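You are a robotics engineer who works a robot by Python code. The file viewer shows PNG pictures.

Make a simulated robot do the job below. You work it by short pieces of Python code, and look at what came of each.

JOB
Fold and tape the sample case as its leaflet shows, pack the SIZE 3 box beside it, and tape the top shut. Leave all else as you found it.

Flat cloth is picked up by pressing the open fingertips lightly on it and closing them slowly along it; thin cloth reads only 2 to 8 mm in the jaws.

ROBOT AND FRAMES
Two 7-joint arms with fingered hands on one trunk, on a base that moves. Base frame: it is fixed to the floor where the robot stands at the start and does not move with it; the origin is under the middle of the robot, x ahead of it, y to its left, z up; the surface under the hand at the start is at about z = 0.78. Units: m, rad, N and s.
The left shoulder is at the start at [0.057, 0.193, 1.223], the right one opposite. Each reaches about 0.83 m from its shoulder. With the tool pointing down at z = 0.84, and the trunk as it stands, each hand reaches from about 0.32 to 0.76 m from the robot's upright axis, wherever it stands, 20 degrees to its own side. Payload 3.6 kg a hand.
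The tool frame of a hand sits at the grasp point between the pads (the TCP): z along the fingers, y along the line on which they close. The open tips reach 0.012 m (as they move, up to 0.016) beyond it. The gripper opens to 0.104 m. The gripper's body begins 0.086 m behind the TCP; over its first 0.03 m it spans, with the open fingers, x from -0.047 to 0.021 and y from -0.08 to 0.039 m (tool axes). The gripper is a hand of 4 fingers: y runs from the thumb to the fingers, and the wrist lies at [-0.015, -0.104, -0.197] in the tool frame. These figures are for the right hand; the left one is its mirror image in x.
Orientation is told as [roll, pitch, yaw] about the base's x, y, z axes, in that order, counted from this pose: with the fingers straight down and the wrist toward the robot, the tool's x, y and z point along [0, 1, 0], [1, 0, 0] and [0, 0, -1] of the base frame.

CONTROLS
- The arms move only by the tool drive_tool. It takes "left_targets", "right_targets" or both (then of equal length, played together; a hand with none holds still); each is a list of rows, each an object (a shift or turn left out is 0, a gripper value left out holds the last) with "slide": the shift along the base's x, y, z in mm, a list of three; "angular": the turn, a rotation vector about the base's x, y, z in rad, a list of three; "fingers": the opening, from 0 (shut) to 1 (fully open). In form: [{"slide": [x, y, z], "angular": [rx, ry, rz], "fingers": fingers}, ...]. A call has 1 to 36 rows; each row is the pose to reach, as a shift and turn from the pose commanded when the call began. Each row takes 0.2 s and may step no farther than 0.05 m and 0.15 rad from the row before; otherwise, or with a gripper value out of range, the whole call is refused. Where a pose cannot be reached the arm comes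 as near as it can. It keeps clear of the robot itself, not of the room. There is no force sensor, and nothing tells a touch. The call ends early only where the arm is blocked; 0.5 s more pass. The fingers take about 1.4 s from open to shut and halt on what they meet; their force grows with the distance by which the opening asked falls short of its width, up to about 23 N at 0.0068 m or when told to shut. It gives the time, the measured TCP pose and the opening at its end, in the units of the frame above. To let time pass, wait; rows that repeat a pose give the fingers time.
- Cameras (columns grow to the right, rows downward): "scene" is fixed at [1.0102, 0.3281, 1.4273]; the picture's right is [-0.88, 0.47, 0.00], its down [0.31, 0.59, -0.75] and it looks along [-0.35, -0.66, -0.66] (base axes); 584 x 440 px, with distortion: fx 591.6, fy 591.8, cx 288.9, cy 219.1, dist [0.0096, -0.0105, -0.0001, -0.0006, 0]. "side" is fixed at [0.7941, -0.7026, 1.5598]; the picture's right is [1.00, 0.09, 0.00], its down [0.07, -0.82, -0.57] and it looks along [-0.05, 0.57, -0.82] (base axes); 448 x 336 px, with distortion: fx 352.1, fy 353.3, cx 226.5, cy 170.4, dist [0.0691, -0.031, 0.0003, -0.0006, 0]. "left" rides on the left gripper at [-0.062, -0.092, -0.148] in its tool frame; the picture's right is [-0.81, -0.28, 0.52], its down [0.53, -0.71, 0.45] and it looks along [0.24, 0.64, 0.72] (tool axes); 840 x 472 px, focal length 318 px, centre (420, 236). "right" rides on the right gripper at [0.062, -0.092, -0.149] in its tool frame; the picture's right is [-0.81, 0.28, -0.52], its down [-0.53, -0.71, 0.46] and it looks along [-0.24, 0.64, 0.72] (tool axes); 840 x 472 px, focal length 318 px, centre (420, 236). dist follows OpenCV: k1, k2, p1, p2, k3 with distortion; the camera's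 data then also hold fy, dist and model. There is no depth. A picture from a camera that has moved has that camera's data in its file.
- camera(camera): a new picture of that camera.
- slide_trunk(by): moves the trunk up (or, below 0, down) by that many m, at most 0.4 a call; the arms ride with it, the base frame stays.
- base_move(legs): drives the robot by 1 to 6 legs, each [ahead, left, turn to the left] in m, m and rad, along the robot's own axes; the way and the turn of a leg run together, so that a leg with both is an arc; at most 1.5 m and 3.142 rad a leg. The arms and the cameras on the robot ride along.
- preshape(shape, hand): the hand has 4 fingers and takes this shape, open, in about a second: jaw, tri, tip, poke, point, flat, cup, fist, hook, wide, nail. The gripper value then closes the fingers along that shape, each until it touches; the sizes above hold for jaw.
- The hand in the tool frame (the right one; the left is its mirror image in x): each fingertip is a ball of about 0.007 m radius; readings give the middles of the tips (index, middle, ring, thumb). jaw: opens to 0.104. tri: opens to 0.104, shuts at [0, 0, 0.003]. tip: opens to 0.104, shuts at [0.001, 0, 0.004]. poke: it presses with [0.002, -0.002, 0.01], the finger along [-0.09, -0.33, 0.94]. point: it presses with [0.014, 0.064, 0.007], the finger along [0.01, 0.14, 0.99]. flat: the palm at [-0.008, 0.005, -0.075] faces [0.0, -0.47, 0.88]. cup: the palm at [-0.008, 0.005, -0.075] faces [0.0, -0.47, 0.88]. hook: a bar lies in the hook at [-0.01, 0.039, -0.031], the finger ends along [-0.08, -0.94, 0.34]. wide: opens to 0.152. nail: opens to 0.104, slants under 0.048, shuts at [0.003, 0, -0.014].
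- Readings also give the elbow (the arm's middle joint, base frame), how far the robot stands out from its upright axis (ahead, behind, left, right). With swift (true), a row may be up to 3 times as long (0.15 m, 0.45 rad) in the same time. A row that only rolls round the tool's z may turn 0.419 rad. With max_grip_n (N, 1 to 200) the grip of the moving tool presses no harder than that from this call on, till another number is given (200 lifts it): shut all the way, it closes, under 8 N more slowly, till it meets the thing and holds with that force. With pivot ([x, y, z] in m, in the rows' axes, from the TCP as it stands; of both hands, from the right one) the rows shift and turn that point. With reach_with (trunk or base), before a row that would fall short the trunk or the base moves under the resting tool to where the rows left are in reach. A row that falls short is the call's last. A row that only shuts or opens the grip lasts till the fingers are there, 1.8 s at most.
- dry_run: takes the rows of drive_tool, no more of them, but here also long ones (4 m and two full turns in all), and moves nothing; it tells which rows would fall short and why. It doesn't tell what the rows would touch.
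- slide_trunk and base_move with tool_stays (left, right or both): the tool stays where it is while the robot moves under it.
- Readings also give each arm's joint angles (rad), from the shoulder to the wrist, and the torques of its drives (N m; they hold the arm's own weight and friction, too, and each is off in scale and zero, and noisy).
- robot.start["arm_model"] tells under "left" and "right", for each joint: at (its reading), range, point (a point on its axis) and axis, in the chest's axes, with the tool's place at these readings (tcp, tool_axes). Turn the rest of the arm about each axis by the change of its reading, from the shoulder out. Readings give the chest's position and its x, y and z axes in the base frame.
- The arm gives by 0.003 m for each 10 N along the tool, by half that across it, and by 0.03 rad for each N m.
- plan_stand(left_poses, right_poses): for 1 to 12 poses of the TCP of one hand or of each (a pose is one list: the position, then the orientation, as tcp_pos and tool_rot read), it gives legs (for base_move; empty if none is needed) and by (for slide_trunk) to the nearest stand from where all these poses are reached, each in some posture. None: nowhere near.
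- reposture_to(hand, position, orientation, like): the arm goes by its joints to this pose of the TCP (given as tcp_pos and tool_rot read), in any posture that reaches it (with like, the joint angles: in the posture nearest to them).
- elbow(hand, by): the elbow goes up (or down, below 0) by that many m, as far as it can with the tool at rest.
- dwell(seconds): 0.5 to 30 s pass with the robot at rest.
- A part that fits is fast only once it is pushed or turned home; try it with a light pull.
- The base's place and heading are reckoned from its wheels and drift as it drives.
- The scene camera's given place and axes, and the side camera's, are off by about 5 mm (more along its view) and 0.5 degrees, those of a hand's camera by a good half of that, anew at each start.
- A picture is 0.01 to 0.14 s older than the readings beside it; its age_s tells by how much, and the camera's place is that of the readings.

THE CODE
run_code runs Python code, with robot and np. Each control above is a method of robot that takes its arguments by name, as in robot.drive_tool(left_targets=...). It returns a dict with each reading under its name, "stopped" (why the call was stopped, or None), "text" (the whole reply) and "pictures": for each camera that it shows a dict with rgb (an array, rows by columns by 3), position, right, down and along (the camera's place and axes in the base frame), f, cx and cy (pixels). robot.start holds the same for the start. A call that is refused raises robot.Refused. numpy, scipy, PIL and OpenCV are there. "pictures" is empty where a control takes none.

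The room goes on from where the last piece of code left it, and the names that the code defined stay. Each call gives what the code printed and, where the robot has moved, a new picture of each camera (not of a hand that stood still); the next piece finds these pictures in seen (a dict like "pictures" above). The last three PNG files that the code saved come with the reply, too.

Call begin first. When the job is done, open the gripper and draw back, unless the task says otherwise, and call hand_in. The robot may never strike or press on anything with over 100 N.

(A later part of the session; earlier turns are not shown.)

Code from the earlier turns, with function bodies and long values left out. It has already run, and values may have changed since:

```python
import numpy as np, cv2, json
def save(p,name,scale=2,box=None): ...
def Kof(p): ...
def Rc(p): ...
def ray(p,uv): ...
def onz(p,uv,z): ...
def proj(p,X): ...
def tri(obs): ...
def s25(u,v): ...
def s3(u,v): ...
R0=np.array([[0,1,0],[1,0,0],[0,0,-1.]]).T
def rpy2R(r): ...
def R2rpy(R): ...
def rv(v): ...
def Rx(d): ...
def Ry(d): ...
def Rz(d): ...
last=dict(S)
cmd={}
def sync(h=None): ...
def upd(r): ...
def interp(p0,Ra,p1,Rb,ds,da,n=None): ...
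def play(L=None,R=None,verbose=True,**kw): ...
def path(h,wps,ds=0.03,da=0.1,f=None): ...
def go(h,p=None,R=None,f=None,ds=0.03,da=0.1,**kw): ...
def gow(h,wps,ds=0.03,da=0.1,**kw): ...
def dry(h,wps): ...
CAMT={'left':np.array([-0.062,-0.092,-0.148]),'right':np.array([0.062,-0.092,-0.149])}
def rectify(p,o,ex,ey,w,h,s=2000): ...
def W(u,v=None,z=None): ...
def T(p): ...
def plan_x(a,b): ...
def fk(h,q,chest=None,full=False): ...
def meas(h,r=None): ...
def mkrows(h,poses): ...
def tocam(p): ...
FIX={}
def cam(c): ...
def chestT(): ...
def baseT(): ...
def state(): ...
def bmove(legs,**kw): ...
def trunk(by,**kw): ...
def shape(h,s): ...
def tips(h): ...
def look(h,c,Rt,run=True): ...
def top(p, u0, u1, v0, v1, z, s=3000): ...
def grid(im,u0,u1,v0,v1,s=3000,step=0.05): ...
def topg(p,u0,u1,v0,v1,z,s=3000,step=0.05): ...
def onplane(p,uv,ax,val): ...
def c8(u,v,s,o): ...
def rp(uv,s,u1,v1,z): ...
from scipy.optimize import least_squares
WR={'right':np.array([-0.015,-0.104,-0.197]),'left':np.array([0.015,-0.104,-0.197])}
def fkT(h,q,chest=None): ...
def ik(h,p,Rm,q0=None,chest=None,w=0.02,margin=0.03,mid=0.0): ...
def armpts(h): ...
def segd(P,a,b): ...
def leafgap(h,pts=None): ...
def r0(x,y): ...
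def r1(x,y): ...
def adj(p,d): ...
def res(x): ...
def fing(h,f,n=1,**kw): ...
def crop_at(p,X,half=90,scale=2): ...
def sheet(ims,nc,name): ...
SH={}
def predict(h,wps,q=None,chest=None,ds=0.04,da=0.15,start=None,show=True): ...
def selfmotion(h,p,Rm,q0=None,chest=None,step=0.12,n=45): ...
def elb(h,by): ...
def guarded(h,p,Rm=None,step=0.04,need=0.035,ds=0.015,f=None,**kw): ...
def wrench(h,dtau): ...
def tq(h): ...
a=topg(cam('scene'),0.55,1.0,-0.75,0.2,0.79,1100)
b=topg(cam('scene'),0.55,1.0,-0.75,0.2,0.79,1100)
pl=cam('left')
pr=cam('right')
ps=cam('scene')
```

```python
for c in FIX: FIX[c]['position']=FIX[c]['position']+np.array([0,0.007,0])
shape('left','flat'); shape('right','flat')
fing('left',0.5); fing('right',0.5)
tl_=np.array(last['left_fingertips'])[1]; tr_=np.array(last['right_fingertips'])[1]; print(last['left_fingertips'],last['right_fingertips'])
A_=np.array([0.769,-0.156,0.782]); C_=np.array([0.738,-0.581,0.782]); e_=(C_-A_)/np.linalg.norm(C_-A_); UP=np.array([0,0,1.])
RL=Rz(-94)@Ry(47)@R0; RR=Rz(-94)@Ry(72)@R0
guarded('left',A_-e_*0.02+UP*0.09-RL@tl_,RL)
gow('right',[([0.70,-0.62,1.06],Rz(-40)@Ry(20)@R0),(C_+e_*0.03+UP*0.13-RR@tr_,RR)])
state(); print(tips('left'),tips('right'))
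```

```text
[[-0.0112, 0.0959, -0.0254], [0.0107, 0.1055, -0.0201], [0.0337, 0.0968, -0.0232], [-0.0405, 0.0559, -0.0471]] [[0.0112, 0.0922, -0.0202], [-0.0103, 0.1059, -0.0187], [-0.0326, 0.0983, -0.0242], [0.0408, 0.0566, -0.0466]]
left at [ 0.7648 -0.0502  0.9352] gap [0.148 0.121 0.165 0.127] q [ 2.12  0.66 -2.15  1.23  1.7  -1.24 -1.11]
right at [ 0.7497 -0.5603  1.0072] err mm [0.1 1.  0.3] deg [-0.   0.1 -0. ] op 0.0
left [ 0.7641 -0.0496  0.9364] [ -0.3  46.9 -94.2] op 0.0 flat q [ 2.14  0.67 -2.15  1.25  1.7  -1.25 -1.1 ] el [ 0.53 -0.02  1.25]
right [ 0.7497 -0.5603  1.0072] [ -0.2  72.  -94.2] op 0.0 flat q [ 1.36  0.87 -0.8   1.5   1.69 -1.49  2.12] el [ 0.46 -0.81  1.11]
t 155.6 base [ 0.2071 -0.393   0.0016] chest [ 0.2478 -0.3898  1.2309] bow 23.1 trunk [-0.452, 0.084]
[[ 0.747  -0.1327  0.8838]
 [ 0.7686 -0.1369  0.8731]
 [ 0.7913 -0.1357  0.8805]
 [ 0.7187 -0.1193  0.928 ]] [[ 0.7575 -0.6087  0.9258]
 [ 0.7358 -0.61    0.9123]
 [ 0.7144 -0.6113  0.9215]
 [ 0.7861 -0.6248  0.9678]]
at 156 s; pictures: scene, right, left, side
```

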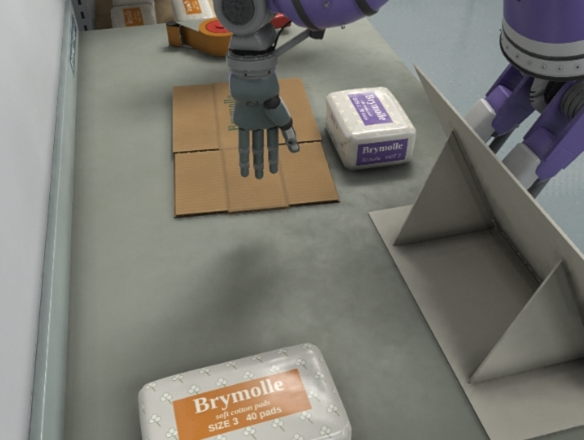

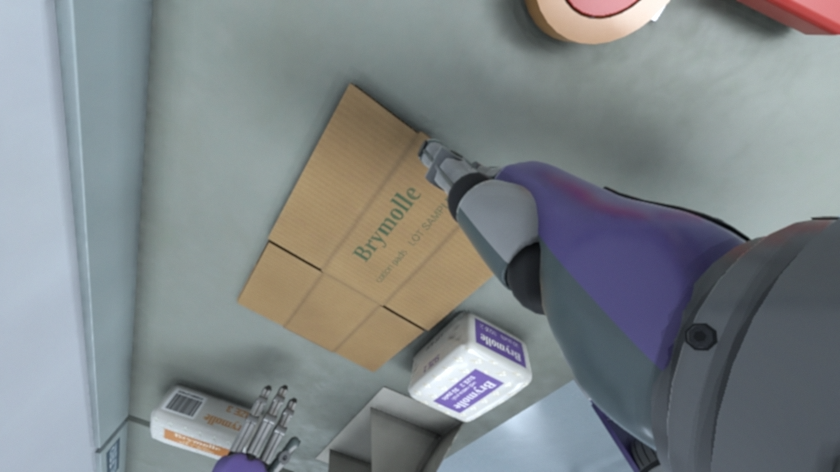

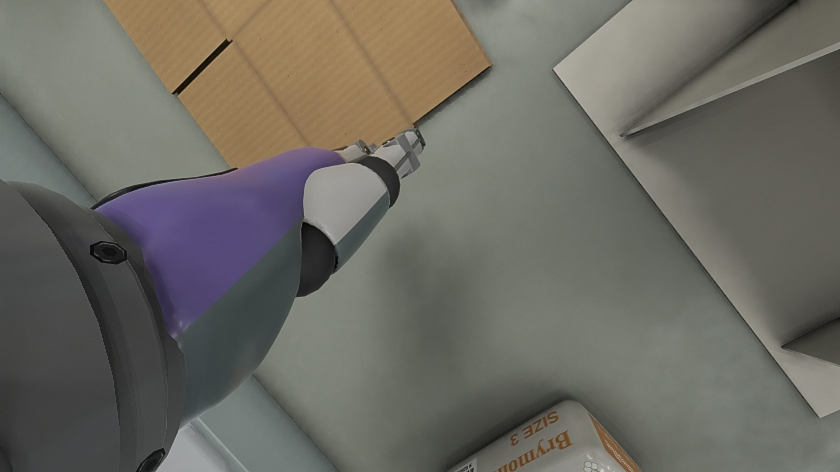

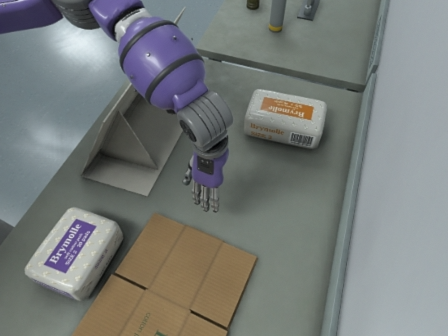

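```python
tl_=np.array(last['left_fingertips'])[1]; tr_=np.array(last['right_fingertips'])[1]
guarded('left',A_-e_*0.010+UP*0.014-RL@tl_,RL)
go('right',C_+e_*0.014+UP*0.014-RR@tr_,RR,ds=0.015)
play(L=[(A_-e_*0.010+UP*z-RL@tl_,RL) for z in(0.011,0.008,0.0065,0.0065)],R=[(C_+e_*0.014+UP*z-RR@tr_,RR) for z in(0.011,0.009,0.008,0.008)])
tL,tR=tq('left'),tq('right'); print(tips('left')[1],tips('right')[1])
for d in [0.008,0.004,0.0,-0.004,-0.008]:
    play(R=[(C_+e_*d+UP*0.008-RR@tr_,RR)]*2,verbose=False)
    FL,FR=wrench('left',tq('left')-tL),wrench('right',tq('right')-tR)
    print(d,tips('left')[1],tips('right')[1],FL.round(1),FR.round(1))
    if abs(FR[1])>8: break
```

```text
left at [ 0.7657 -0.0592  0.8594] gap [0.101 0.073 0.17  0.117] q [ 1.99  0.6  -2.17  1.15  1.68 -1.12 -1.08]
right at [ 0.7511 -0.5435  0.8915] err mm [0.3 1.8 0.6] deg [-0.1  0.   0.1] op 0.0
left at [ 0.7656 -0.0587  0.851 ] err mm [ 0.5  0.1 -0.9] deg [-0.2  0.2  0.1] op 0.0
right at [ 0.7517 -0.545   0.8874] err mm [0.9 0.3 2.5] deg [-0.2 -0.  -0. ] op 0.0
[ 0.7702 -0.1462  0.7879] [ 0.7379 -0.5949  0.7926]
0.008 [ 0.7701 -0.146   0.7876] [ 0.7384 -0.5883  0.7915] [-0.8  0.1  2.2] [-0.6  0.1  1.4]
0.004 [ 0.7701 -0.1461  0.7878] [ 0.7394 -0.5843  0.7927] [ 0.1 -0.1  1. ] [-0.8  0.6  1.7]
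0.0 [ 0.7701 -0.1461  0.7877] [ 0.7382 -0.5819  0.7913] [ 0.  -1.2  0.9] [-0.3  1.2  1.5]
-0.004 [ 0.7701 -0.146   0.7877] [ 0.7404 -0.5774  0.7919] [-0.5 -0.5  1.6] [0.2 0.9 0.8]
-0.008 [ 0.7699 -0.1453  0.7879] [ 0.74   -0.5767  0.7899] [-0.1 -0.5  0.4] [0.2 2.7 0.8]
at 164 s; pictures: scene, right, left, side
```

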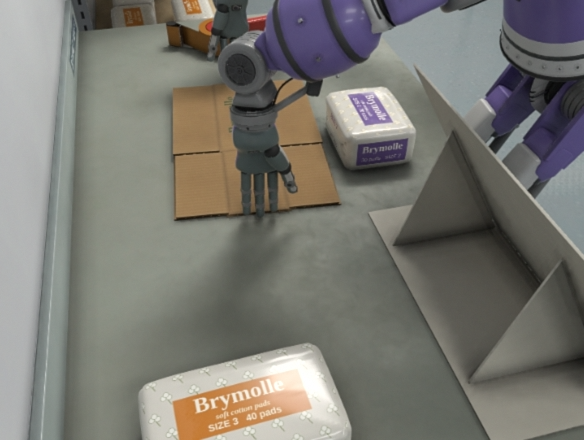

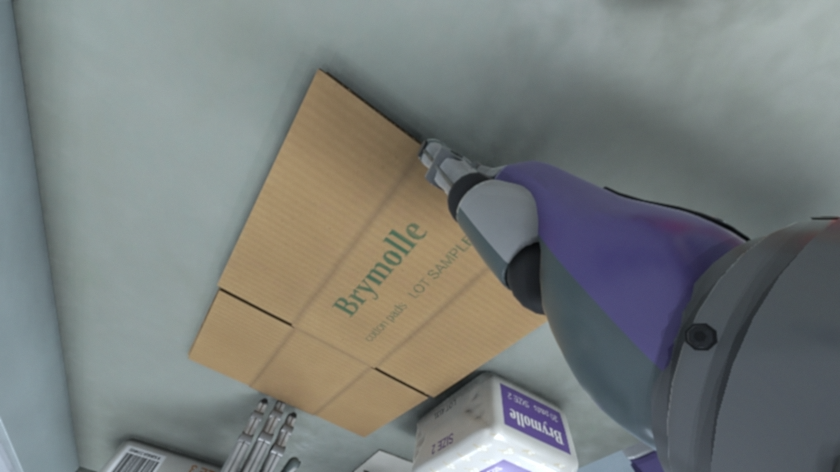

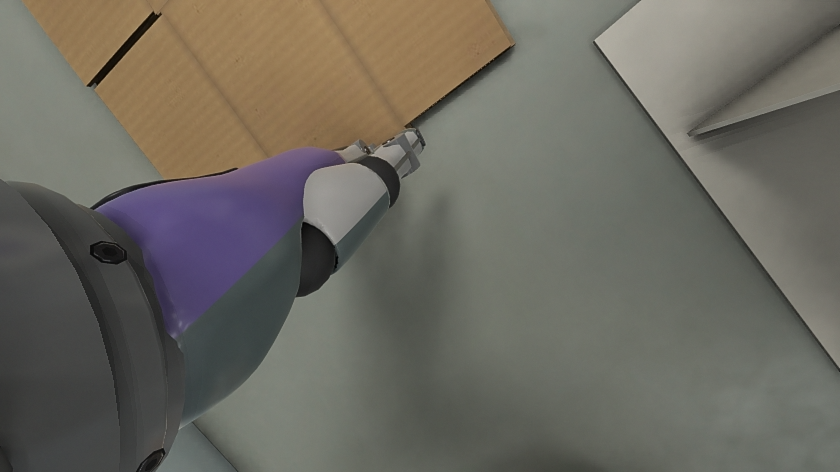

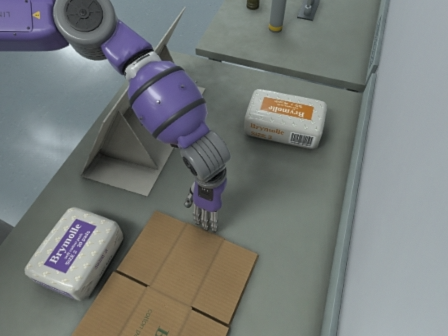

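```python
Wd=0.168
play(L=[(A_-e_*0.010+UP*0.0035-RL@tl_,RL)]*2,R=[(C_+e_*-0.012+UP*0.008-RR@tr_,RR)]*2,verbose=False)
def arc(th,pre,lag): 
    t=np.radians(th); return C_+e_*(-0.005-pre-Wd*(1-np.cos(t)))+UP*(0.008+Wd*(np.sin(t)-0.04)-lag)
for ths in [(3,4,5,6,7),(9,11,13,15),(18,21,24,27,30)]:
    play(R=[(arc(t,0.008,min(0.008,t*0.0004))-RR@tr_,RR) for t in ths],verbose=False)
    FL,FR=wrench('left',tq('left')-tL),wrench('right',tq('right')-tR)
    print(ths[-1],tips('left')[1],tips('right')[1],FL.round(1),FR.round(1))
```

```text
7 [ 0.7693 -0.1438  0.789 ] [ 0.7375 -0.5715  0.802 ] [ 0.6 -6.2 -3.9] [1.  8.1 1.8]
15 [ 0.7689 -0.1429  0.7877] [ 0.7388 -0.5711  0.8227] [ 0.3 -6.  -4.8] [ 2.6 11.4  1.1]
30 [ 0.7699 -0.139   0.7861] [ 0.7404 -0.5534  0.8629] [ 0.9 -7.2 -4.9] [ 4.8 14.7 -1.1]
at 170 s; pictures: scene, right, side
```

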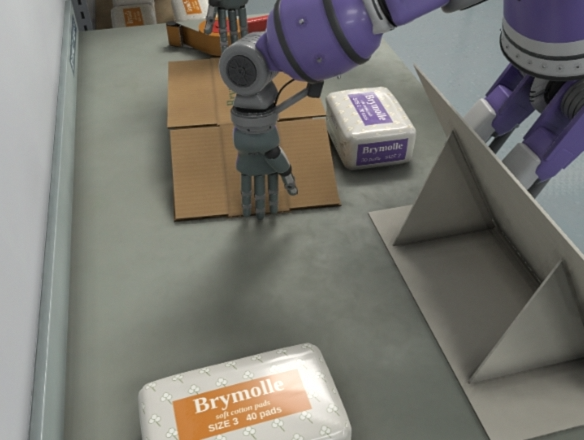

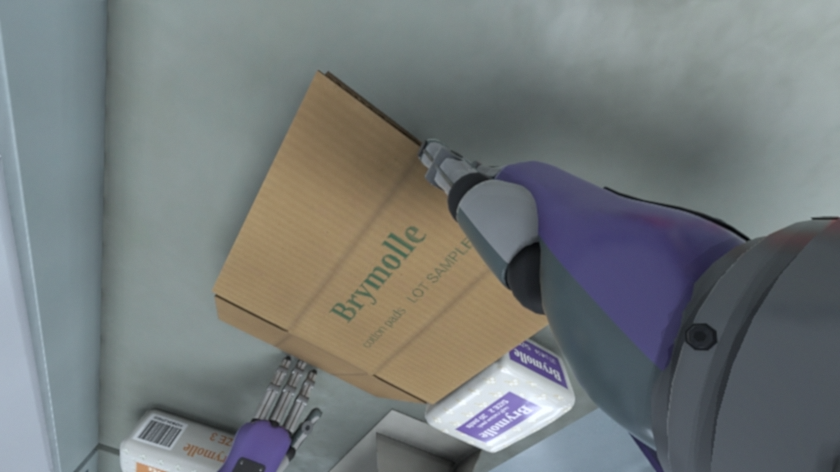

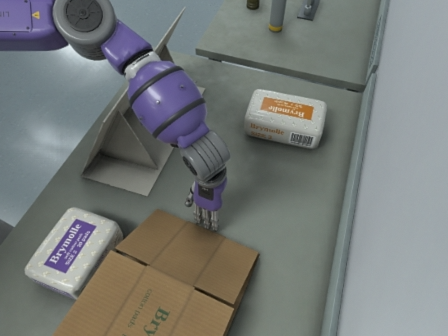

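```python
for ths in [range(34,61,4),range(64,93,4)]:
    play(R=[(arc(t,0.006,0.008)-RR@tr_,RR) for t in ths],verbose=False)
    FL=wrench('left',tq('left')-tL)
    print(ths[-1],tips('left')[1],tips('right')[1],FL.round(1))
state()
```

```text
58 [ 0.7716 -0.1409  0.7869] [ 0.7441 -0.495   0.9271] [ 0.5 -9.8 -6.9]
92 [ 0.769  -0.1598  0.7851] [ 0.7503 -0.3999  0.9446] [ 0.7 -2.2 -0.1]
left [ 0.7654 -0.0588  0.8487] [  0.1  47.2 -93.9] op 0.0 flat q [ 1.96  0.59 -2.17  1.13  1.66 -1.1  -1.08] el [ 0.54 -0.04  1.21]
right [ 0.7652 -0.3469  1.0401] [  0.2  71.4 -93.9] op 0.0 flat q [ 1.53  0.42 -0.94  1.48  1.46 -1.44  2.53] el [ 0.54 -0.69  1.11]
t 174.0 base [ 0.2071 -0.3931  0.0016] chest [ 0.2473 -0.3909  1.2302] bow 23.0 trunk [-0.452, 0.084]
at 174 s; pictures: scene, right, side
```

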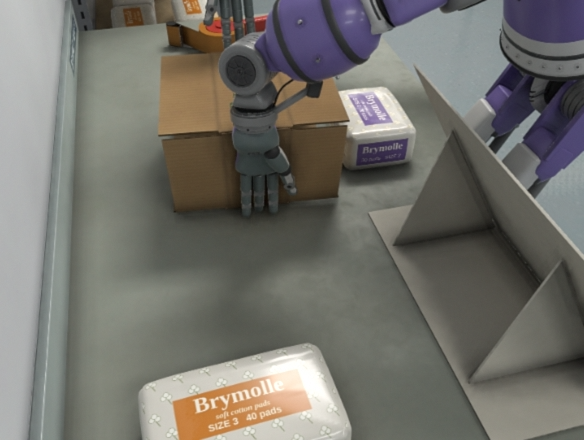

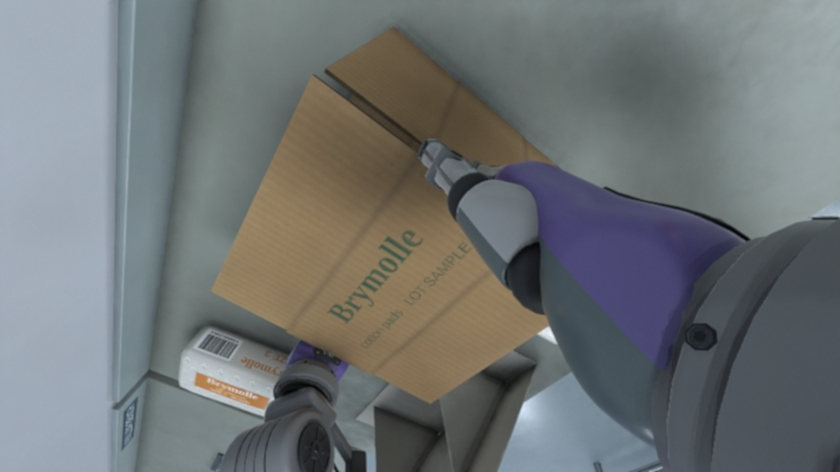

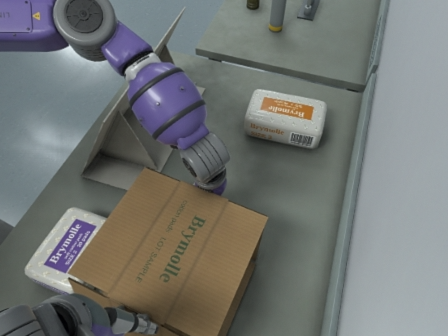

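```python
ps,pd=cam('scene'),cam('side')
print(tri([(ps,(346,122)),(pd,(145,167))]),tri([(ps,(159,135)),(pd,(268,217))]))
print(onz(ps,(339,196),.782),onz(ps,(174,212),.782), last['left_fingertips'])
ims=[pd['rgb']]
for ths in [range(88,75,-4),range(72,59,-4)]:
    play(R=[(arc(t,0.0,0.010)-RR@tr_,RR) for t in ths],verbose=False); ims.append(cam('side')['rgb'])
    print(ths[-1],tips('left')[1],tips('right')[1],wrench('left',tq('left')-tL).round(1))
sheet(ims,3,'a.png')
```

```text
(array([ 0.6348, -0.1315,  0.9526]), [0.0034, 0.0034]) (array([ 0.9094, -0.1561,  0.9515]), [0.0001, 0.0001])
[ 0.6286 -0.1634  0.782 ] [ 0.9073 -0.1831  0.782 ] [[-0.0112, 0.0959, -0.0254], [0.0104, 0.115, -0.0306], [0.0319, 0.0982, -0.023], [-0.0405, 0.0559, -0.0471]]
76 [ 0.7684 -0.1488  0.7863] [ 0.7471 -0.4475  0.9381] [-0.8  1.1 -1.5]
60 [ 0.7684 -0.1448  0.786 ] [ 0.7459 -0.4914  0.9197] [-0.8  1.5 -1.5]
at 177 s; pictures: scene, right, side, a.png
```

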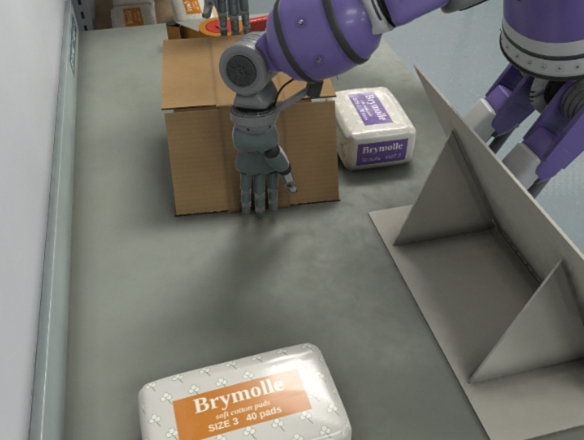

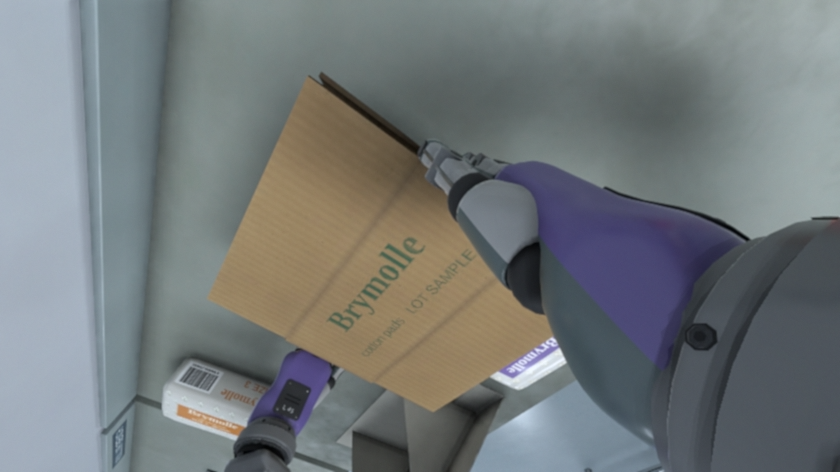

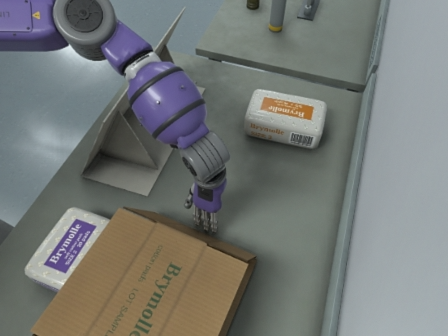

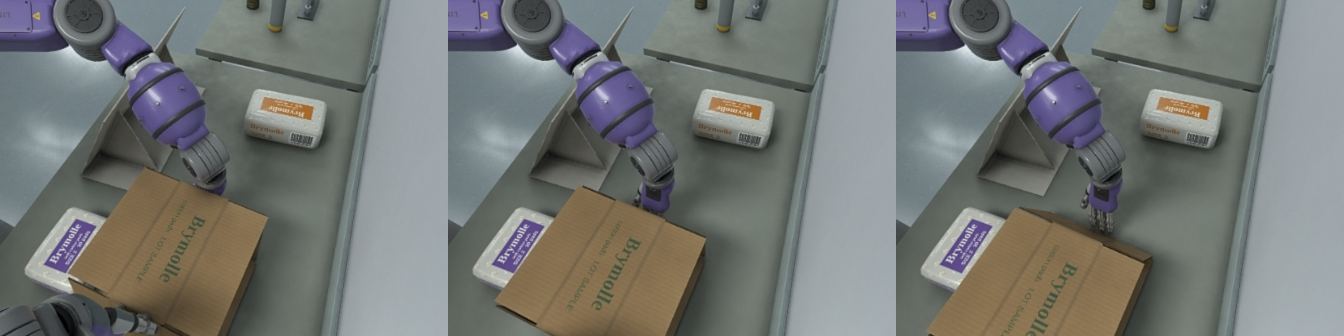

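```python
ps,pd=cam('scene'),cam('side')
print(tri([(ps,(335,98)),(pd,(123,208))]),tri([(ps,(161,109)),(pd,(250,264))]))
ims=[pd['rgb']]
for ths in [range(57,47,-3),range(45,35,-3)]:
    play(R=[(arc(t,0.0,0.010)-RR@tr_,RR) for t in ths],verbose=False); ims.append(cam('side')['rgb'])
    print(ths[-1],tips('left')[1],tips('right')[1],wrench('left',tq('left')-tL).round(1))
sheet(ims,3,'a.png')
```

```text
(array([ 0.6271, -0.2261,  0.9358]), [0.0007, 0.0007]) (array([ 0.903 , -0.2513,  0.9369]), [0.0005, 0.0005])
48 [ 0.7694 -0.1511  0.7873] [ 0.7425 -0.5199  0.8983] [-0.7  0.6 -1.1]
36 [ 0.7688 -0.1498  0.7854] [ 0.7421 -0.543   0.8735] [-0.8  1.9 -1.7]
at 180 s; pictures: scene, right, side, a.png
```

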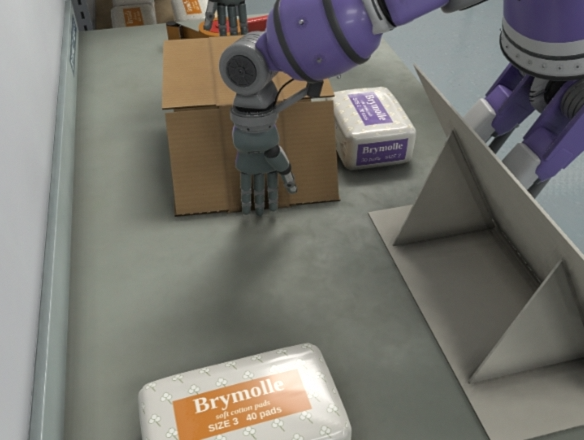

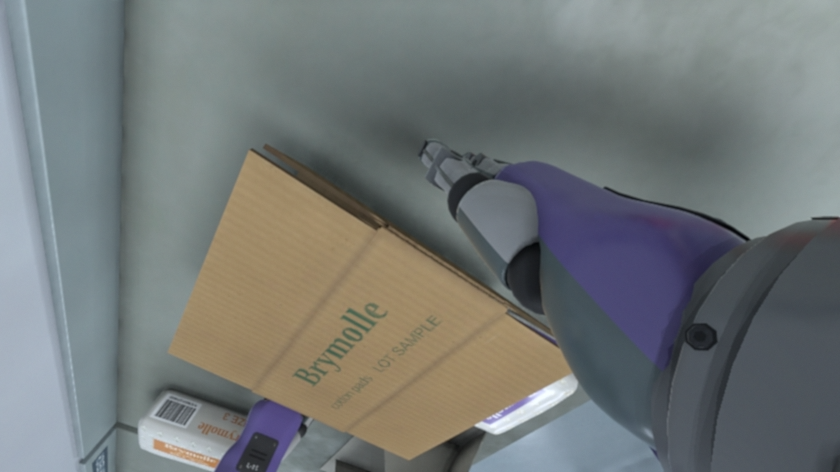

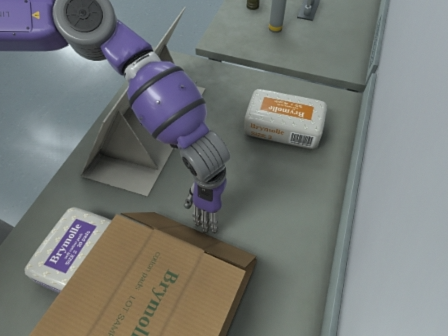

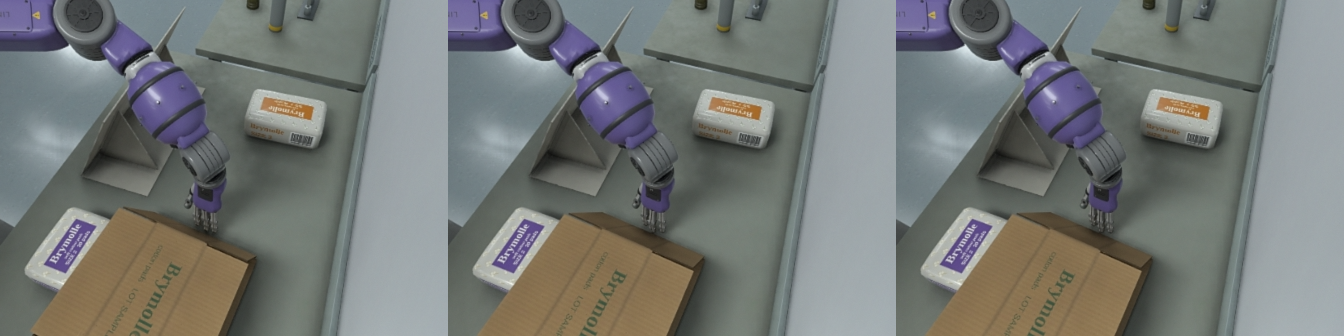

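```python
go('right',cmd['right'][0]+[0,-0.02,0.16])
shape('right','jaw')
RJ=Rz(-4)@R0
gow('right',[([0.74,-0.52,1.08],Rz(-50)@Ry(30)@R0,0.7),([0.745,-0.46,1.02],RJ,0.7)])
ps,pd,pr=cam('scene'),cam('side'),cam('right')
state()
save(ps,'a.png',4,(140,20,380,230)); save(pd,'b.png',4,(20,180,290,336))
```

```text
right at [ 0.7545 -0.5141  1.1271] err mm [-0.   0.3  0.1] deg [-0.3  0.1 -0.1] op 0.0
right at [ 0.7471 -0.4592  1.0208] err mm [2.1 0.8 0.8] deg [-0.4 -0.1 -0. ] op 0.0713
left [ 0.7642 -0.0604  0.8494] [  0.2  46.2 -93.8] op 0.0 flat q [ 1.96  0.6  -2.16  1.14  1.67 -1.1  -1.09] el [ 0.54 -0.04  1.2 ]
right [ 0.7471 -0.4592  1.0208] [-0.3 -0.2 -4. ] op 0.0713 jaw q [ 1.94  0.6  -1.54  1.92  0.91 -1.48  1.41] el [ 0.54 -0.74  1.21]
t 187.1 base [ 0.2071 -0.393   0.0016] chest [ 0.2481 -0.3914  1.2293] bow 23.1 trunk [-0.452, 0.084]
at 187 s; pictures: scene, right, side, a.png, b.png
```

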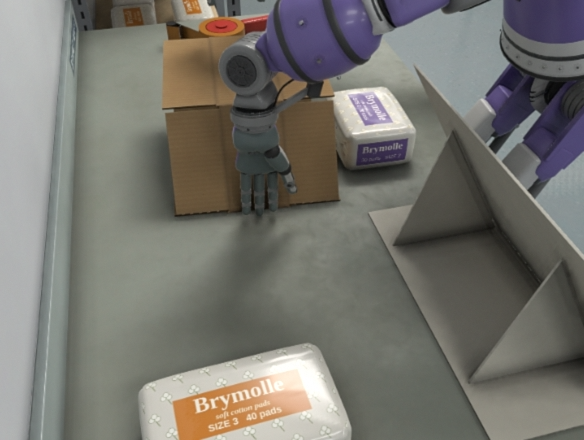

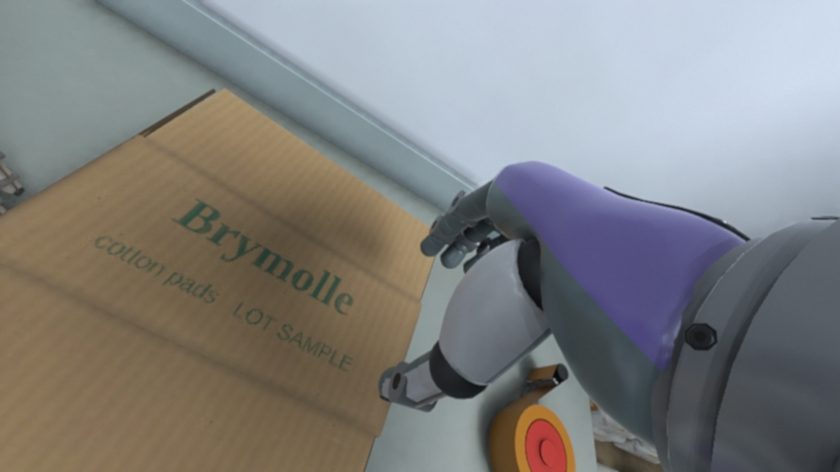

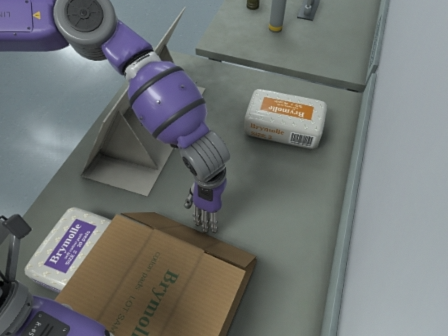

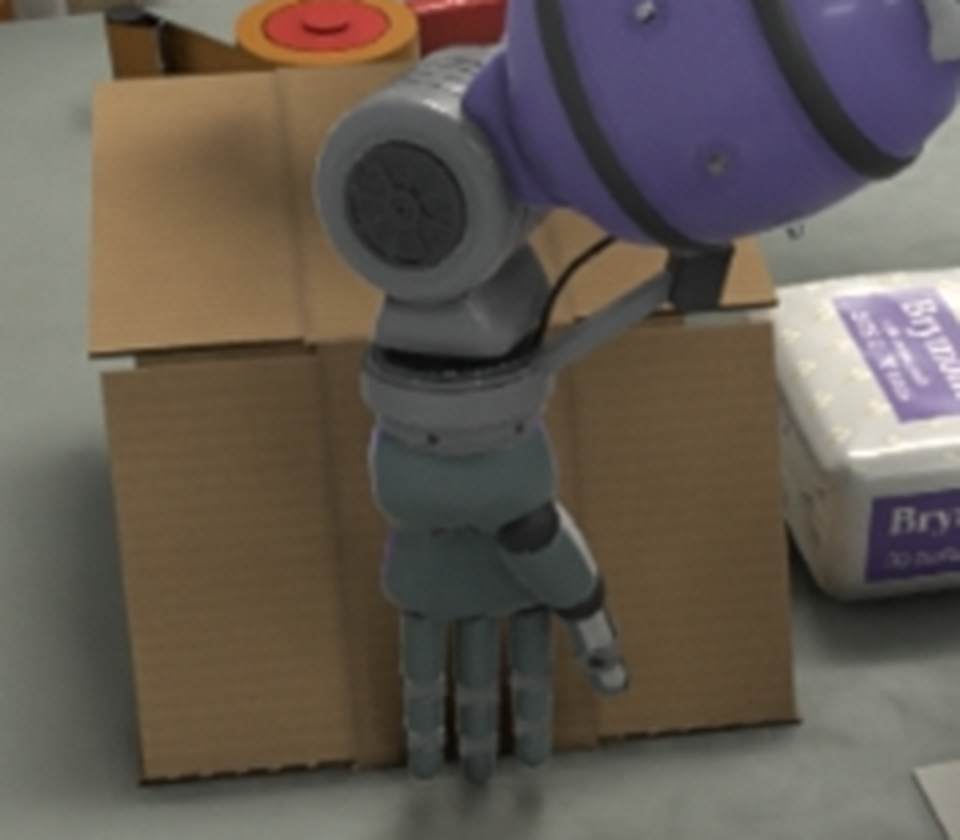

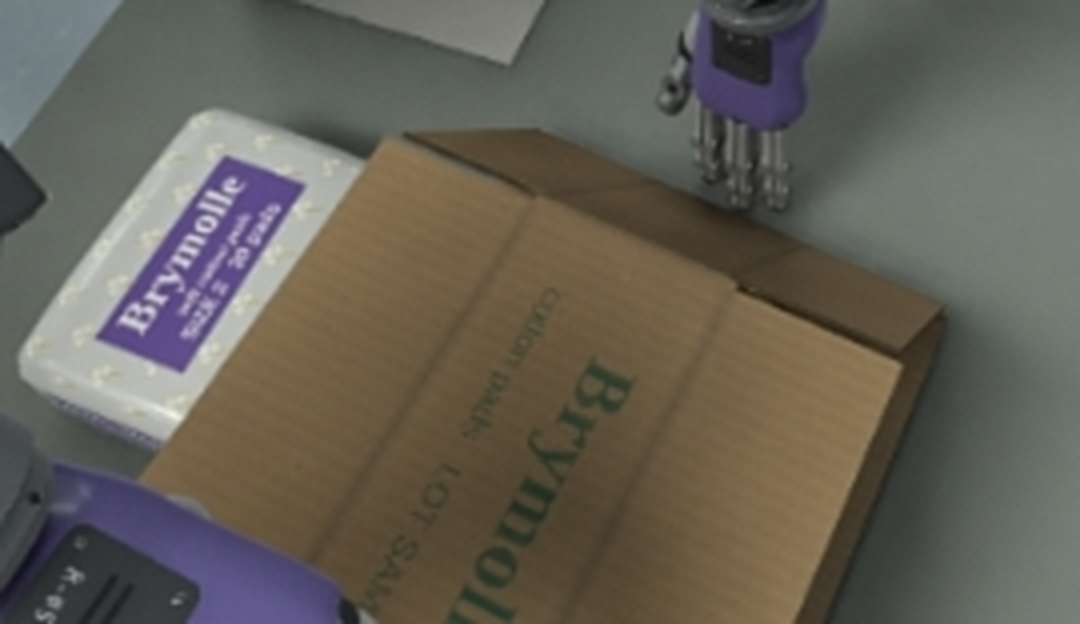

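```python
def A4(u,v): return c8(u,v,4,(140,20))
def B4(u,v): return c8(u,v,4,(20,180))
Dn,Df=tri([(ps,A4(776,303)),(pd,B4(388,138))])[0],tri([(ps,A4(90,355)),(pd,B4(900,365))])[0]
An,Af=tri([(ps,A4(800,716)),(pd,B4(540,128))])[0],tri([(ps,A4(142,779)),(pd,B4(945,307))])[0]
print(Dn,Df,An,Af)
Am=(An+Af)/2; Dm=(Dn+Df)/2; print(Am,Dm,np.degrees(np.arctan2((Dm-Am)[2],(Dm-Am)@e_)),np.linalg.norm(Dm-Am))
print('right cam',onz(pr,(225,88),Dm[2]),onz(pr,(441,240),Dm[2]),onz(pr,(420,300),Dm[2]),onz(pr,(377,436),Dm[2]),onz(pr,(141,135),Dm[2]))
RL=Rz(-94)@Ry(38)@R0; tl_=SH['flat',0.5][1]
play(L=path('left',[(A_-e_*0.012+UP*0.012-RL@tl_,RL),(A_-e_*0.002+UP*0.008-RL@tl_,RL),(A_-e_*0.002+UP*0.006-RL@tl_,RL)],0.008,0.04)); print(tips('left'),leafgap('left'))
```

```text
[ 0.6228 -0.2416  0.9325] [ 0.8993 -0.2643  0.9303] [ 0.6325 -0.1491  0.7883] [ 0.904  -0.1735  0.7849]
[ 0.7683 -0.1613  0.7866] [ 0.761  -0.253   0.9314] 57.563101123421326 0.17154954826868812
right cam [ 0.9016 -0.2632  0.9314] [ 0.8767 -0.5108  0.9314] [ 0.7989 -0.5035  0.9314] [ 0.6873 -0.4963  0.9314] [ 0.8148 -0.2545  0.9314]
left at [ 0.7636 -0.0581  0.8366] err mm [-1.1  0.2 -1. ] deg [ 0.1 -0.2  0.2] op 0.0
[[ 0.7465 -0.1482  0.7973]
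 [ 0.7684 -0.1546  0.7876]
 [ 0.7909 -0.1519  0.7945]
 [ 0.7183 -0.1283  0.8389]] [0.083 0.055 0.169 0.119]
at 189 s; pictures: scene, left, side
```

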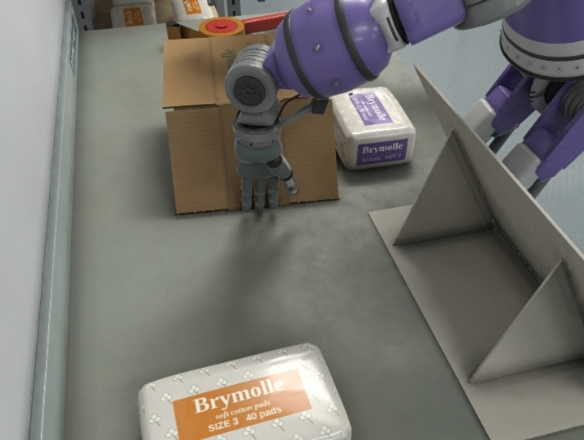

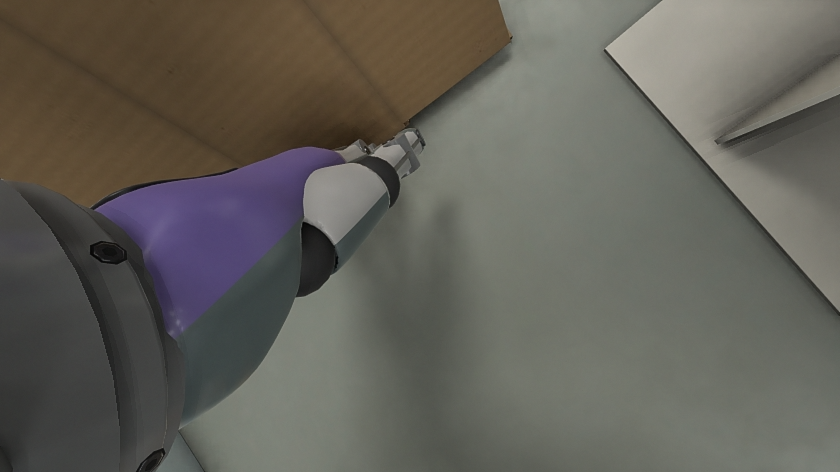

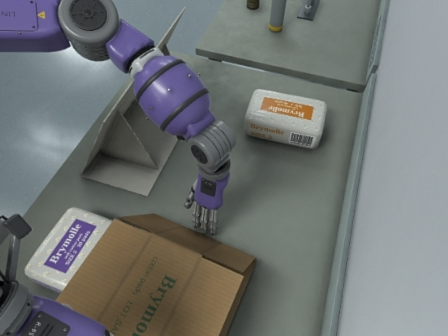

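```python
Wd=0.170; th0=np.radians(57.5); Ptop=np.array([0.7467,-0.450,0.9314+0.0115])
def tarc(th,pre):
    t=np.radians(th); return Ptop+Wd*((np.cos(t)-np.cos(th0))*e_+(np.sin(t)-np.sin(th0))*UP)-pre*(np.cos(t)*e_+np.sin(t)*UP)
go('right',Ptop+UP*0.01,RJ,ds=0.015); tR=tq('right'); tL=tq('left')
play(R=[(tarc(57.5,p_),RJ) for p_ in(-0.004,0,0.003,0.006,0.007)],verbose=False); print(meas('right')[0],wrench('right',tq('right')-tR).round(1))
for ths in [range(60,76,3),range(78,97,3)]:
    play(R=[(tarc(t,0.007),RJ) for t in ths],verbose=False)
    print(ths[-1],((meas('right')[0]-cmd['right'][0])*1000).round(1),tips('left')[1],wrench('left',tq('left')-tL).round(1))
```

```text
right at [ 0.7484 -0.4485  0.9536] err mm [1.7 1.5 0.7] deg [-0.2 -0.3 -0.3] op 0.0713
[ 0.7487 -0.4459  0.9375] [-2.2 -1.   1.1]
75 [1.6 1.1 0.3] [ 0.7679 -0.1547  0.7875] [-0.2  0.   1.5]
96 [2.  1.4 2.1] [ 0.7679 -0.1548  0.7877] [ 0.4 -0.1  0.3]
at 196 s; pictures: scene, right, side
```

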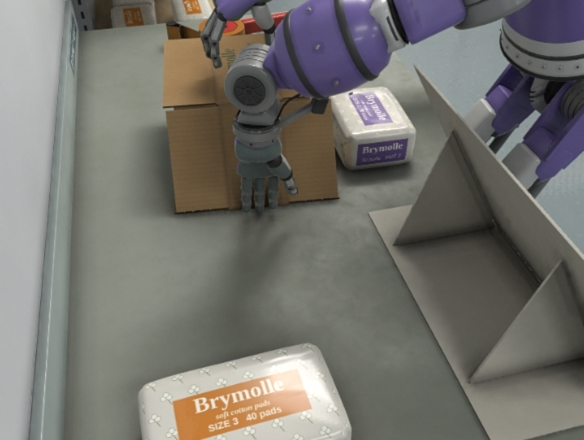

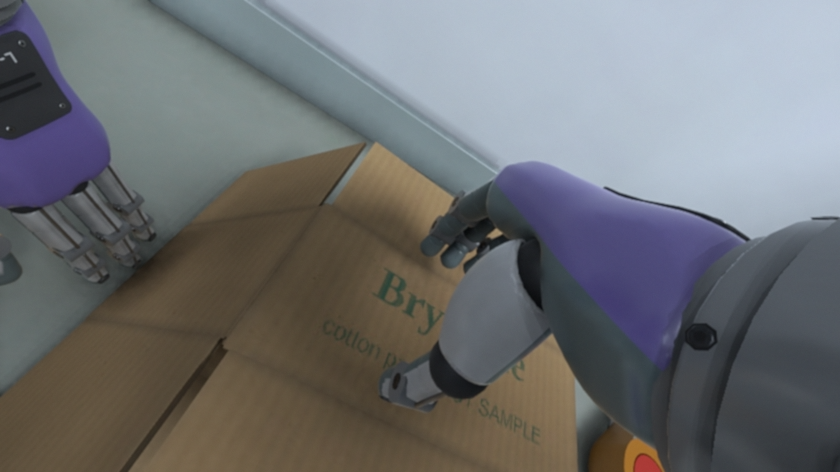

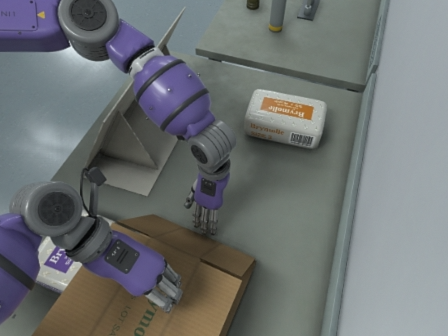

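```python
go('right',[0.74,-0.48,1.08],RJ)
go('left',cmd['left'][0]+[0,0,0.002],ds=0.005)
elb('left',0.05)
bmove([[0,-0.10,0]]); a=cam('scene')['rgb']; print(leafgap('left'))
bmove([[0,-0.10,0]]); state(); print(tips('left'))
```

```text
right at [ 0.7409 -0.48    1.0818] err mm [0.9 0.  1.8] deg [-0.2 -0.3 -0.3] op 0.0713
left at [ 0.7632 -0.0585  0.8397] err mm [-1.5 -0.2  0.1] deg [ 0.  -0.3 -0.1] op 0.0
[0.121 0.09  0.181 0.128]
left [ 0.7648 -0.2539  0.8389] [  0.3  38.1 -93.8] op 0.0 flat q [ 2.05  0.54 -2.46  1.07  2.12 -0.9  -1.33] el [ 0.55 -0.25  1.23]
right [ 0.7419 -0.6749  1.0831] [-0.2 -0.2 -4. ] op 0.0713 jaw q [ 2.    0.66 -1.45  1.95  1.02 -1.55  1.33] el [ 0.53 -0.95  1.24]
t 208.4 base [ 0.2081 -0.5871  0.0046] chest [ 0.2474 -0.5873  1.2344] bow 22.6 trunk [-0.455, 0.081]
[[ 0.7475 -0.344   0.7997]
 [ 0.7679 -0.3505  0.79  ]
 [ 0.7908 -0.3466  0.7969]
 [ 0.7193 -0.3239  0.8413]]
at 208 s; pictures: scene, right, left, side
```

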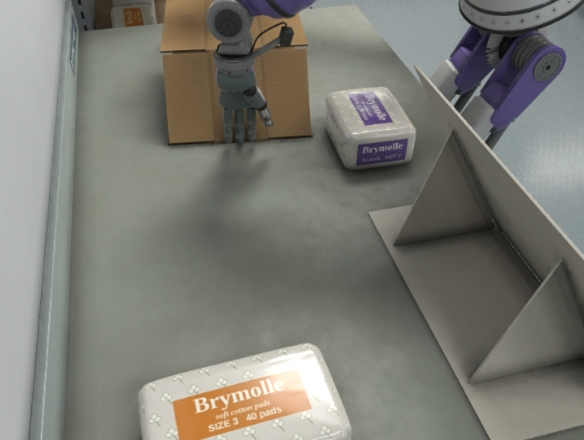

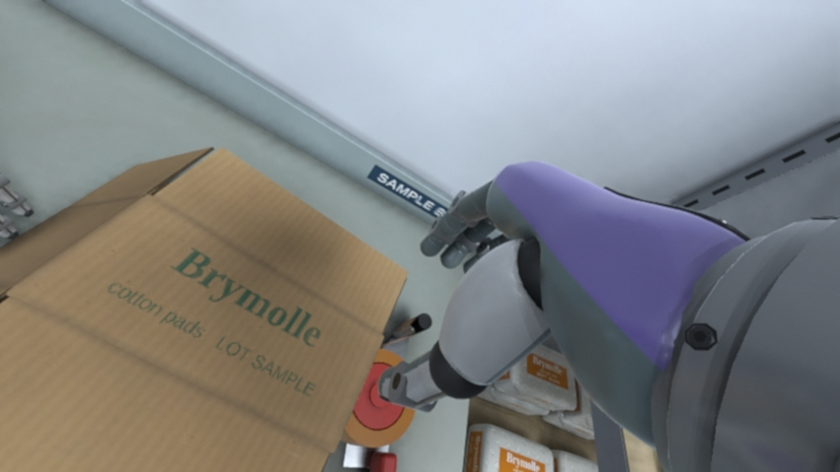

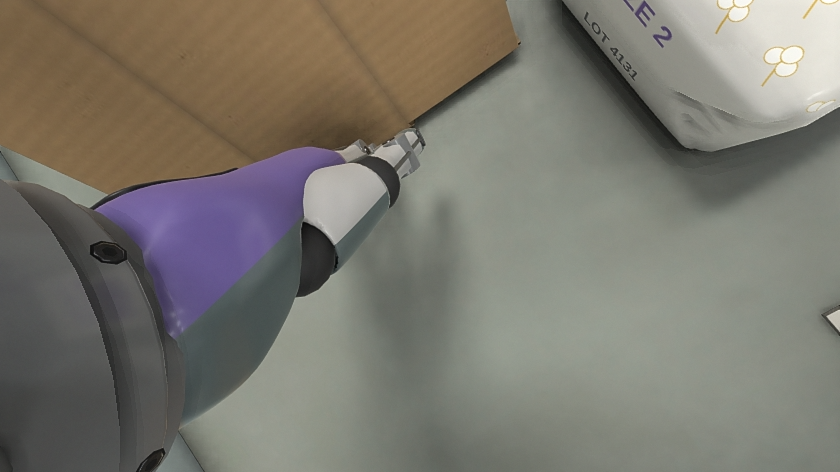

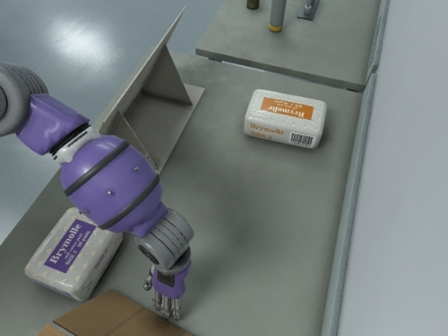

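```python
pl,pr,ps=cam('left'),cam('right'),cam('scene')
print(onz(pl,(519,45),.785),onz(pl,(413,123),.785),onz(ps,(313,137),.783),onz(ps,(168,144),.783))
for uv in [(222,148),(150,194),(406,272),(384,337),(333,452)]: print(uv,onz(pr,uv,.9314))
Cm=(onz(pr,(384,337),.9314)+onz(pr,(333,452),.9314))/2
RL2=Rz(-68)@Ry(8)@R0
A2=np.array([0.768,-0.358,0.782])
predict('left',[(A2+[0,0.02,0.02]-RL2@tl_,RL2),(A2+[0,0.007,0.006]-RL2@tl_,RL2)])
RR=Rz(-94)@Ry(68)@R0
predict('right',[([0.74,-0.70,1.10],Rz(-50)@Ry(30)@R0),(Cm+[0,-0.03,0.05]-RR@tr_,RR),(Cm+[0,-0.01,-0.01]-RR@tr_,RR),(Cm+[0.01,0.19,-0.01]-RR@tr_,RR)])
```

```text
[ 0.6269 -0.3457  0.785 ] [ 0.7117 -0.3536  0.785 ] [ 0.6272 -0.3455  0.783 ] [ 0.9023 -0.3824  0.783 ]
(222, 148) [ 0.8813 -0.4902  0.9314]
(150, 194) [ 0.801  -0.4777  0.9314]
(406, 272) [ 0.8537 -0.722   0.9314]
(384, 337) [ 0.7716 -0.7191  0.9314]
(333, 452) [ 0.6691 -0.7057  0.9314]
left [ 0.7176 -0.2428  0.7974] err 0.000 q [ 1.82  0.91 -2.16  1.12  2.5  -0.75 -1.51] el [ 0.47 -0.16  1.18] wr [ 0.7  -0.17  1.01] leaf [0.1   0.013 0.11  0.108]
left [ 0.7176 -0.2558  0.7834] err 0.000 q [ 1.79  0.88 -2.16  1.11  2.51 -0.71 -1.5 ] el [ 0.48 -0.17  1.17] wr [ 0.7  -0.18  0.99] leaf [0.093 0.014 0.118 0.121]
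right [ 0.74 -0.7   1.1 ] err 0.000 q [ 2.    0.56 -1.32  1.49  1.46 -1.87  1.77] el [ 0.55 -0.92  1.25] wr [ 0.73 -0.72  1.32] leaf [0.678 0.559 0.539 0.507]
right [ 0.7346 -0.6862  1.0726] err 0.000 q [ 1.66  0.85 -1.08  1.67  1.75 -1.44  2.41] el [ 0.49 -1.    1.17] wr [ 0.71 -0.83  1.24] leaf [0.678 0.636 0.545 0.616]
right [ 0.7346 -0.6662  1.0126] err 0.000 q [ 1.56  0.81 -1.13  1.67  1.67 -1.32  2.4 ] el [ 0.49 -0.99  1.15] wr [ 0.71 -0.81  1.18] leaf [0.678 0.659 0.526 0.673]
right [ 0.7446 -0.4662  1.0126] err 0.000 q [ 1.65  0.31 -1.25  1.46  1.47 -1.25  2.7 ] el [ 0.56 -0.85  1.14] wr [ 0.72 -0.61  1.18] leaf [0.656 0.474 0.346 0.497]
at 208 s; pictures: none, as the robot has not moved
```

```python
Ld=0.25
def tubepts(x):
    u,v,yaw,th=x; e=np.array([np.sin(yaw),-np.cos(yaw),0]); f=np.array([np.cos(yaw),np.sin(yaw),0]); A=np.array([u,v,0.784]); D=A+Wd*(np.cos(th)*e+np.sin(th)*UP)+UP*0.002
    return dict(A=A,D=D,C=D+Ld*e,B=A+Ld*e,e=e,f=f)
def fit_tube(obs,x0):
    def rs(x):
        t=tubepts(x); return np.concatenate([proj(p,t[k]+t['f']*s+t['e']*o)[0]-uv for p,k,s,o,uv in obs])
    so=least_squares(rs,x0,loss='soft_l1',f_scale=2); print(so.x[:2],np.degrees(so.x[2:]),so.fun.round(0)); return so.x
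xt=fit_tube([(pl,'A',-0.138,0.002,(519,45)),(pl,'A',-0.052,0,(413,123)),(ps,'A',-0.138,0,(313,137)),(ps,'A',0.138,0,(168,144)),(pr,'D',0.139,0.003,(222,148)),(pr,'D',0.053,0,(150,194)),(pr,'C',0.139,-0.003,(406,272)),(pr,'C',0.053,0,(384,337)),(pr,'C',-0.053,0,(333,452)),(ps,'D',0.139,0.003,(160,52)),(ps,'D',-0.139,0.003,(308,45))],[0.765,-0.36,-0.13,0.9])
TB=tubepts(xt); print(TB)
sh=armpts('left')[0]
for yaw,pit in[(-68,8),(-76,10),(-82,12)]:
    Rq=Rz(yaw)@Ry(pit)@R0; pp=TB['A']-TB['e']*0.007+UP*0.004-Rq@tl_
    sm=selfmotion('left',pp,Rq)
    for q,el in sm[:10:4]: print(yaw,q.round(2),el.round(3),leafgap('left',(sh,el,pp+Rq@WR['left'],pp+Rq@CAMT['left'],pp)))
```

```text
[ 0.7645 -0.361 ] [-6.6572 51.2837] [-2. -0. -2. -0.  0. -0.  1.  1. -0.  1. -1.  2.  1.  1. -3. -0. -1. -1.  1.  0. -0.  1.]
{'A': array([ 0.7645, -0.361 ,  0.784 ]), 'D': array([ 0.7521, -0.4666,  0.9186]), 'C': array([ 0.7231, -0.7149,  0.9186]), 'B': array([ 0.7355, -0.6093,  0.784 ]), 'e': array([-0.1159, -0.9933,  0.    ]), 'f': array([ 0.9933, -0.1159,  0.    ])}
-68 [ 1.92  0.82 -2.44  1.14  2.8  -0.64 -1.66] [ 0.491 -0.18   1.194] [0.107 0.028 0.117 0.121]
-68 [ 1.79  0.89 -2.16  1.14  2.49 -0.7  -1.49] [ 0.474 -0.167  1.174] [0.094 0.014 0.117 0.121]
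-68 [ 1.62  0.94 -1.84  1.14  2.21 -0.78 -1.36] [ 0.458 -0.159  1.15 ] [0.083 0.002 0.117 0.121]
-76 [ 1.9   0.74 -2.44  0.99  2.81 -0.78 -1.76] [ 0.507 -0.198  1.187] [0.105 0.045 0.138 0.127]
-76 [ 1.78  0.81 -2.15  0.99  2.5  -0.84 -1.62] [ 0.491 -0.185  1.168] [0.088 0.03  0.138 0.127]
-76 [ 1.63  0.85 -1.82  0.99  2.22 -0.92 -1.51] [ 0.476 -0.178  1.145] [0.075 0.016 0.138 0.127]
-82 [ 1.88  0.67 -2.45  0.88  2.81 -0.88 -1.83] [ 0.518 -0.214  1.182] [0.106 0.06  0.156 0.135]
-82 [ 1.77  0.74 -2.14  0.88  2.49 -0.94 -1.7 ] [ 0.504 -0.201  1.164] [0.088 0.044 0.156 0.135]
-82 [ 1.64  0.79 -1.81  0.88  2.2  -1.02 -1.61] [ 0.491 -0.194  1.143] [0.073 0.03  0.156 0.135]
at 208 s; pictures: none, as the robot has not moved
```

```python
e2,f2=TB['e'],TB['f']
RL2=Rz(-80)@Ry(11)@R0
guarded('left',TB['A']-e2*0.02+UP*0.015-RL2@tl_,RL2,step=0.03,need=0.03)
elb('left',0.06)
play(L=path('left',[(TB['A']-e2*0.009+UP*0.006-RL2@tl_,RL2),(TB['A']-e2*0.008+UP*0.0015-RL2@tl_,RL2)],0.005)); print(tips('left')[1],leafgap('left'))
RR=Rz(-96.6)@Ry(68)@R0
go('right',[0.74,-0.70,1.10],Rz(-50)@Ry(30)@R0)
shape('right','flat'); fing('right',0.5)
gow('right',[(TB['C']+e2*0.04+UP*0.05-RR@tr_,RR),(TB['C']+e2*0.025-UP*0.016-RR@tr_,RR)]); print(tips('right'))
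```

```text
elbow raised [ 0.5206 -0.2154  1.2065]
left at [ 0.7362 -0.2377  0.799 ] gap [0.097 0.044 0.146 0.123] q [ 1.84  0.75 -2.28  0.88  2.64 -0.92 -1.76]
left at [ 0.7353 -0.2486  0.787 ] err mm [-0.5  0.7  0.5] deg [-0.   0.1 -0.2] op 0.0
[ 0.7639 -0.3534  0.7851] [0.093 0.044 0.15  0.132]
right at [ 0.7397 -0.7008  1.0977] err mm [-0.3 -0.8 -2.3] deg [ 0.3  0.1 -0.2] op 0.0713
right at [ 0.7369 -0.6844  0.9926] err mm [-0.2 -0.1 -1.2] deg [0.3 0.  0. ] op 0.0001
[[ 0.7411 -0.7435  0.9125]
 [ 0.7195 -0.7394  0.9007]
 [ 0.6976 -0.7388  0.9105]
 [ 0.7687 -0.7534  0.9581]]
at 227 s; pictures: scene, right, left, side
```

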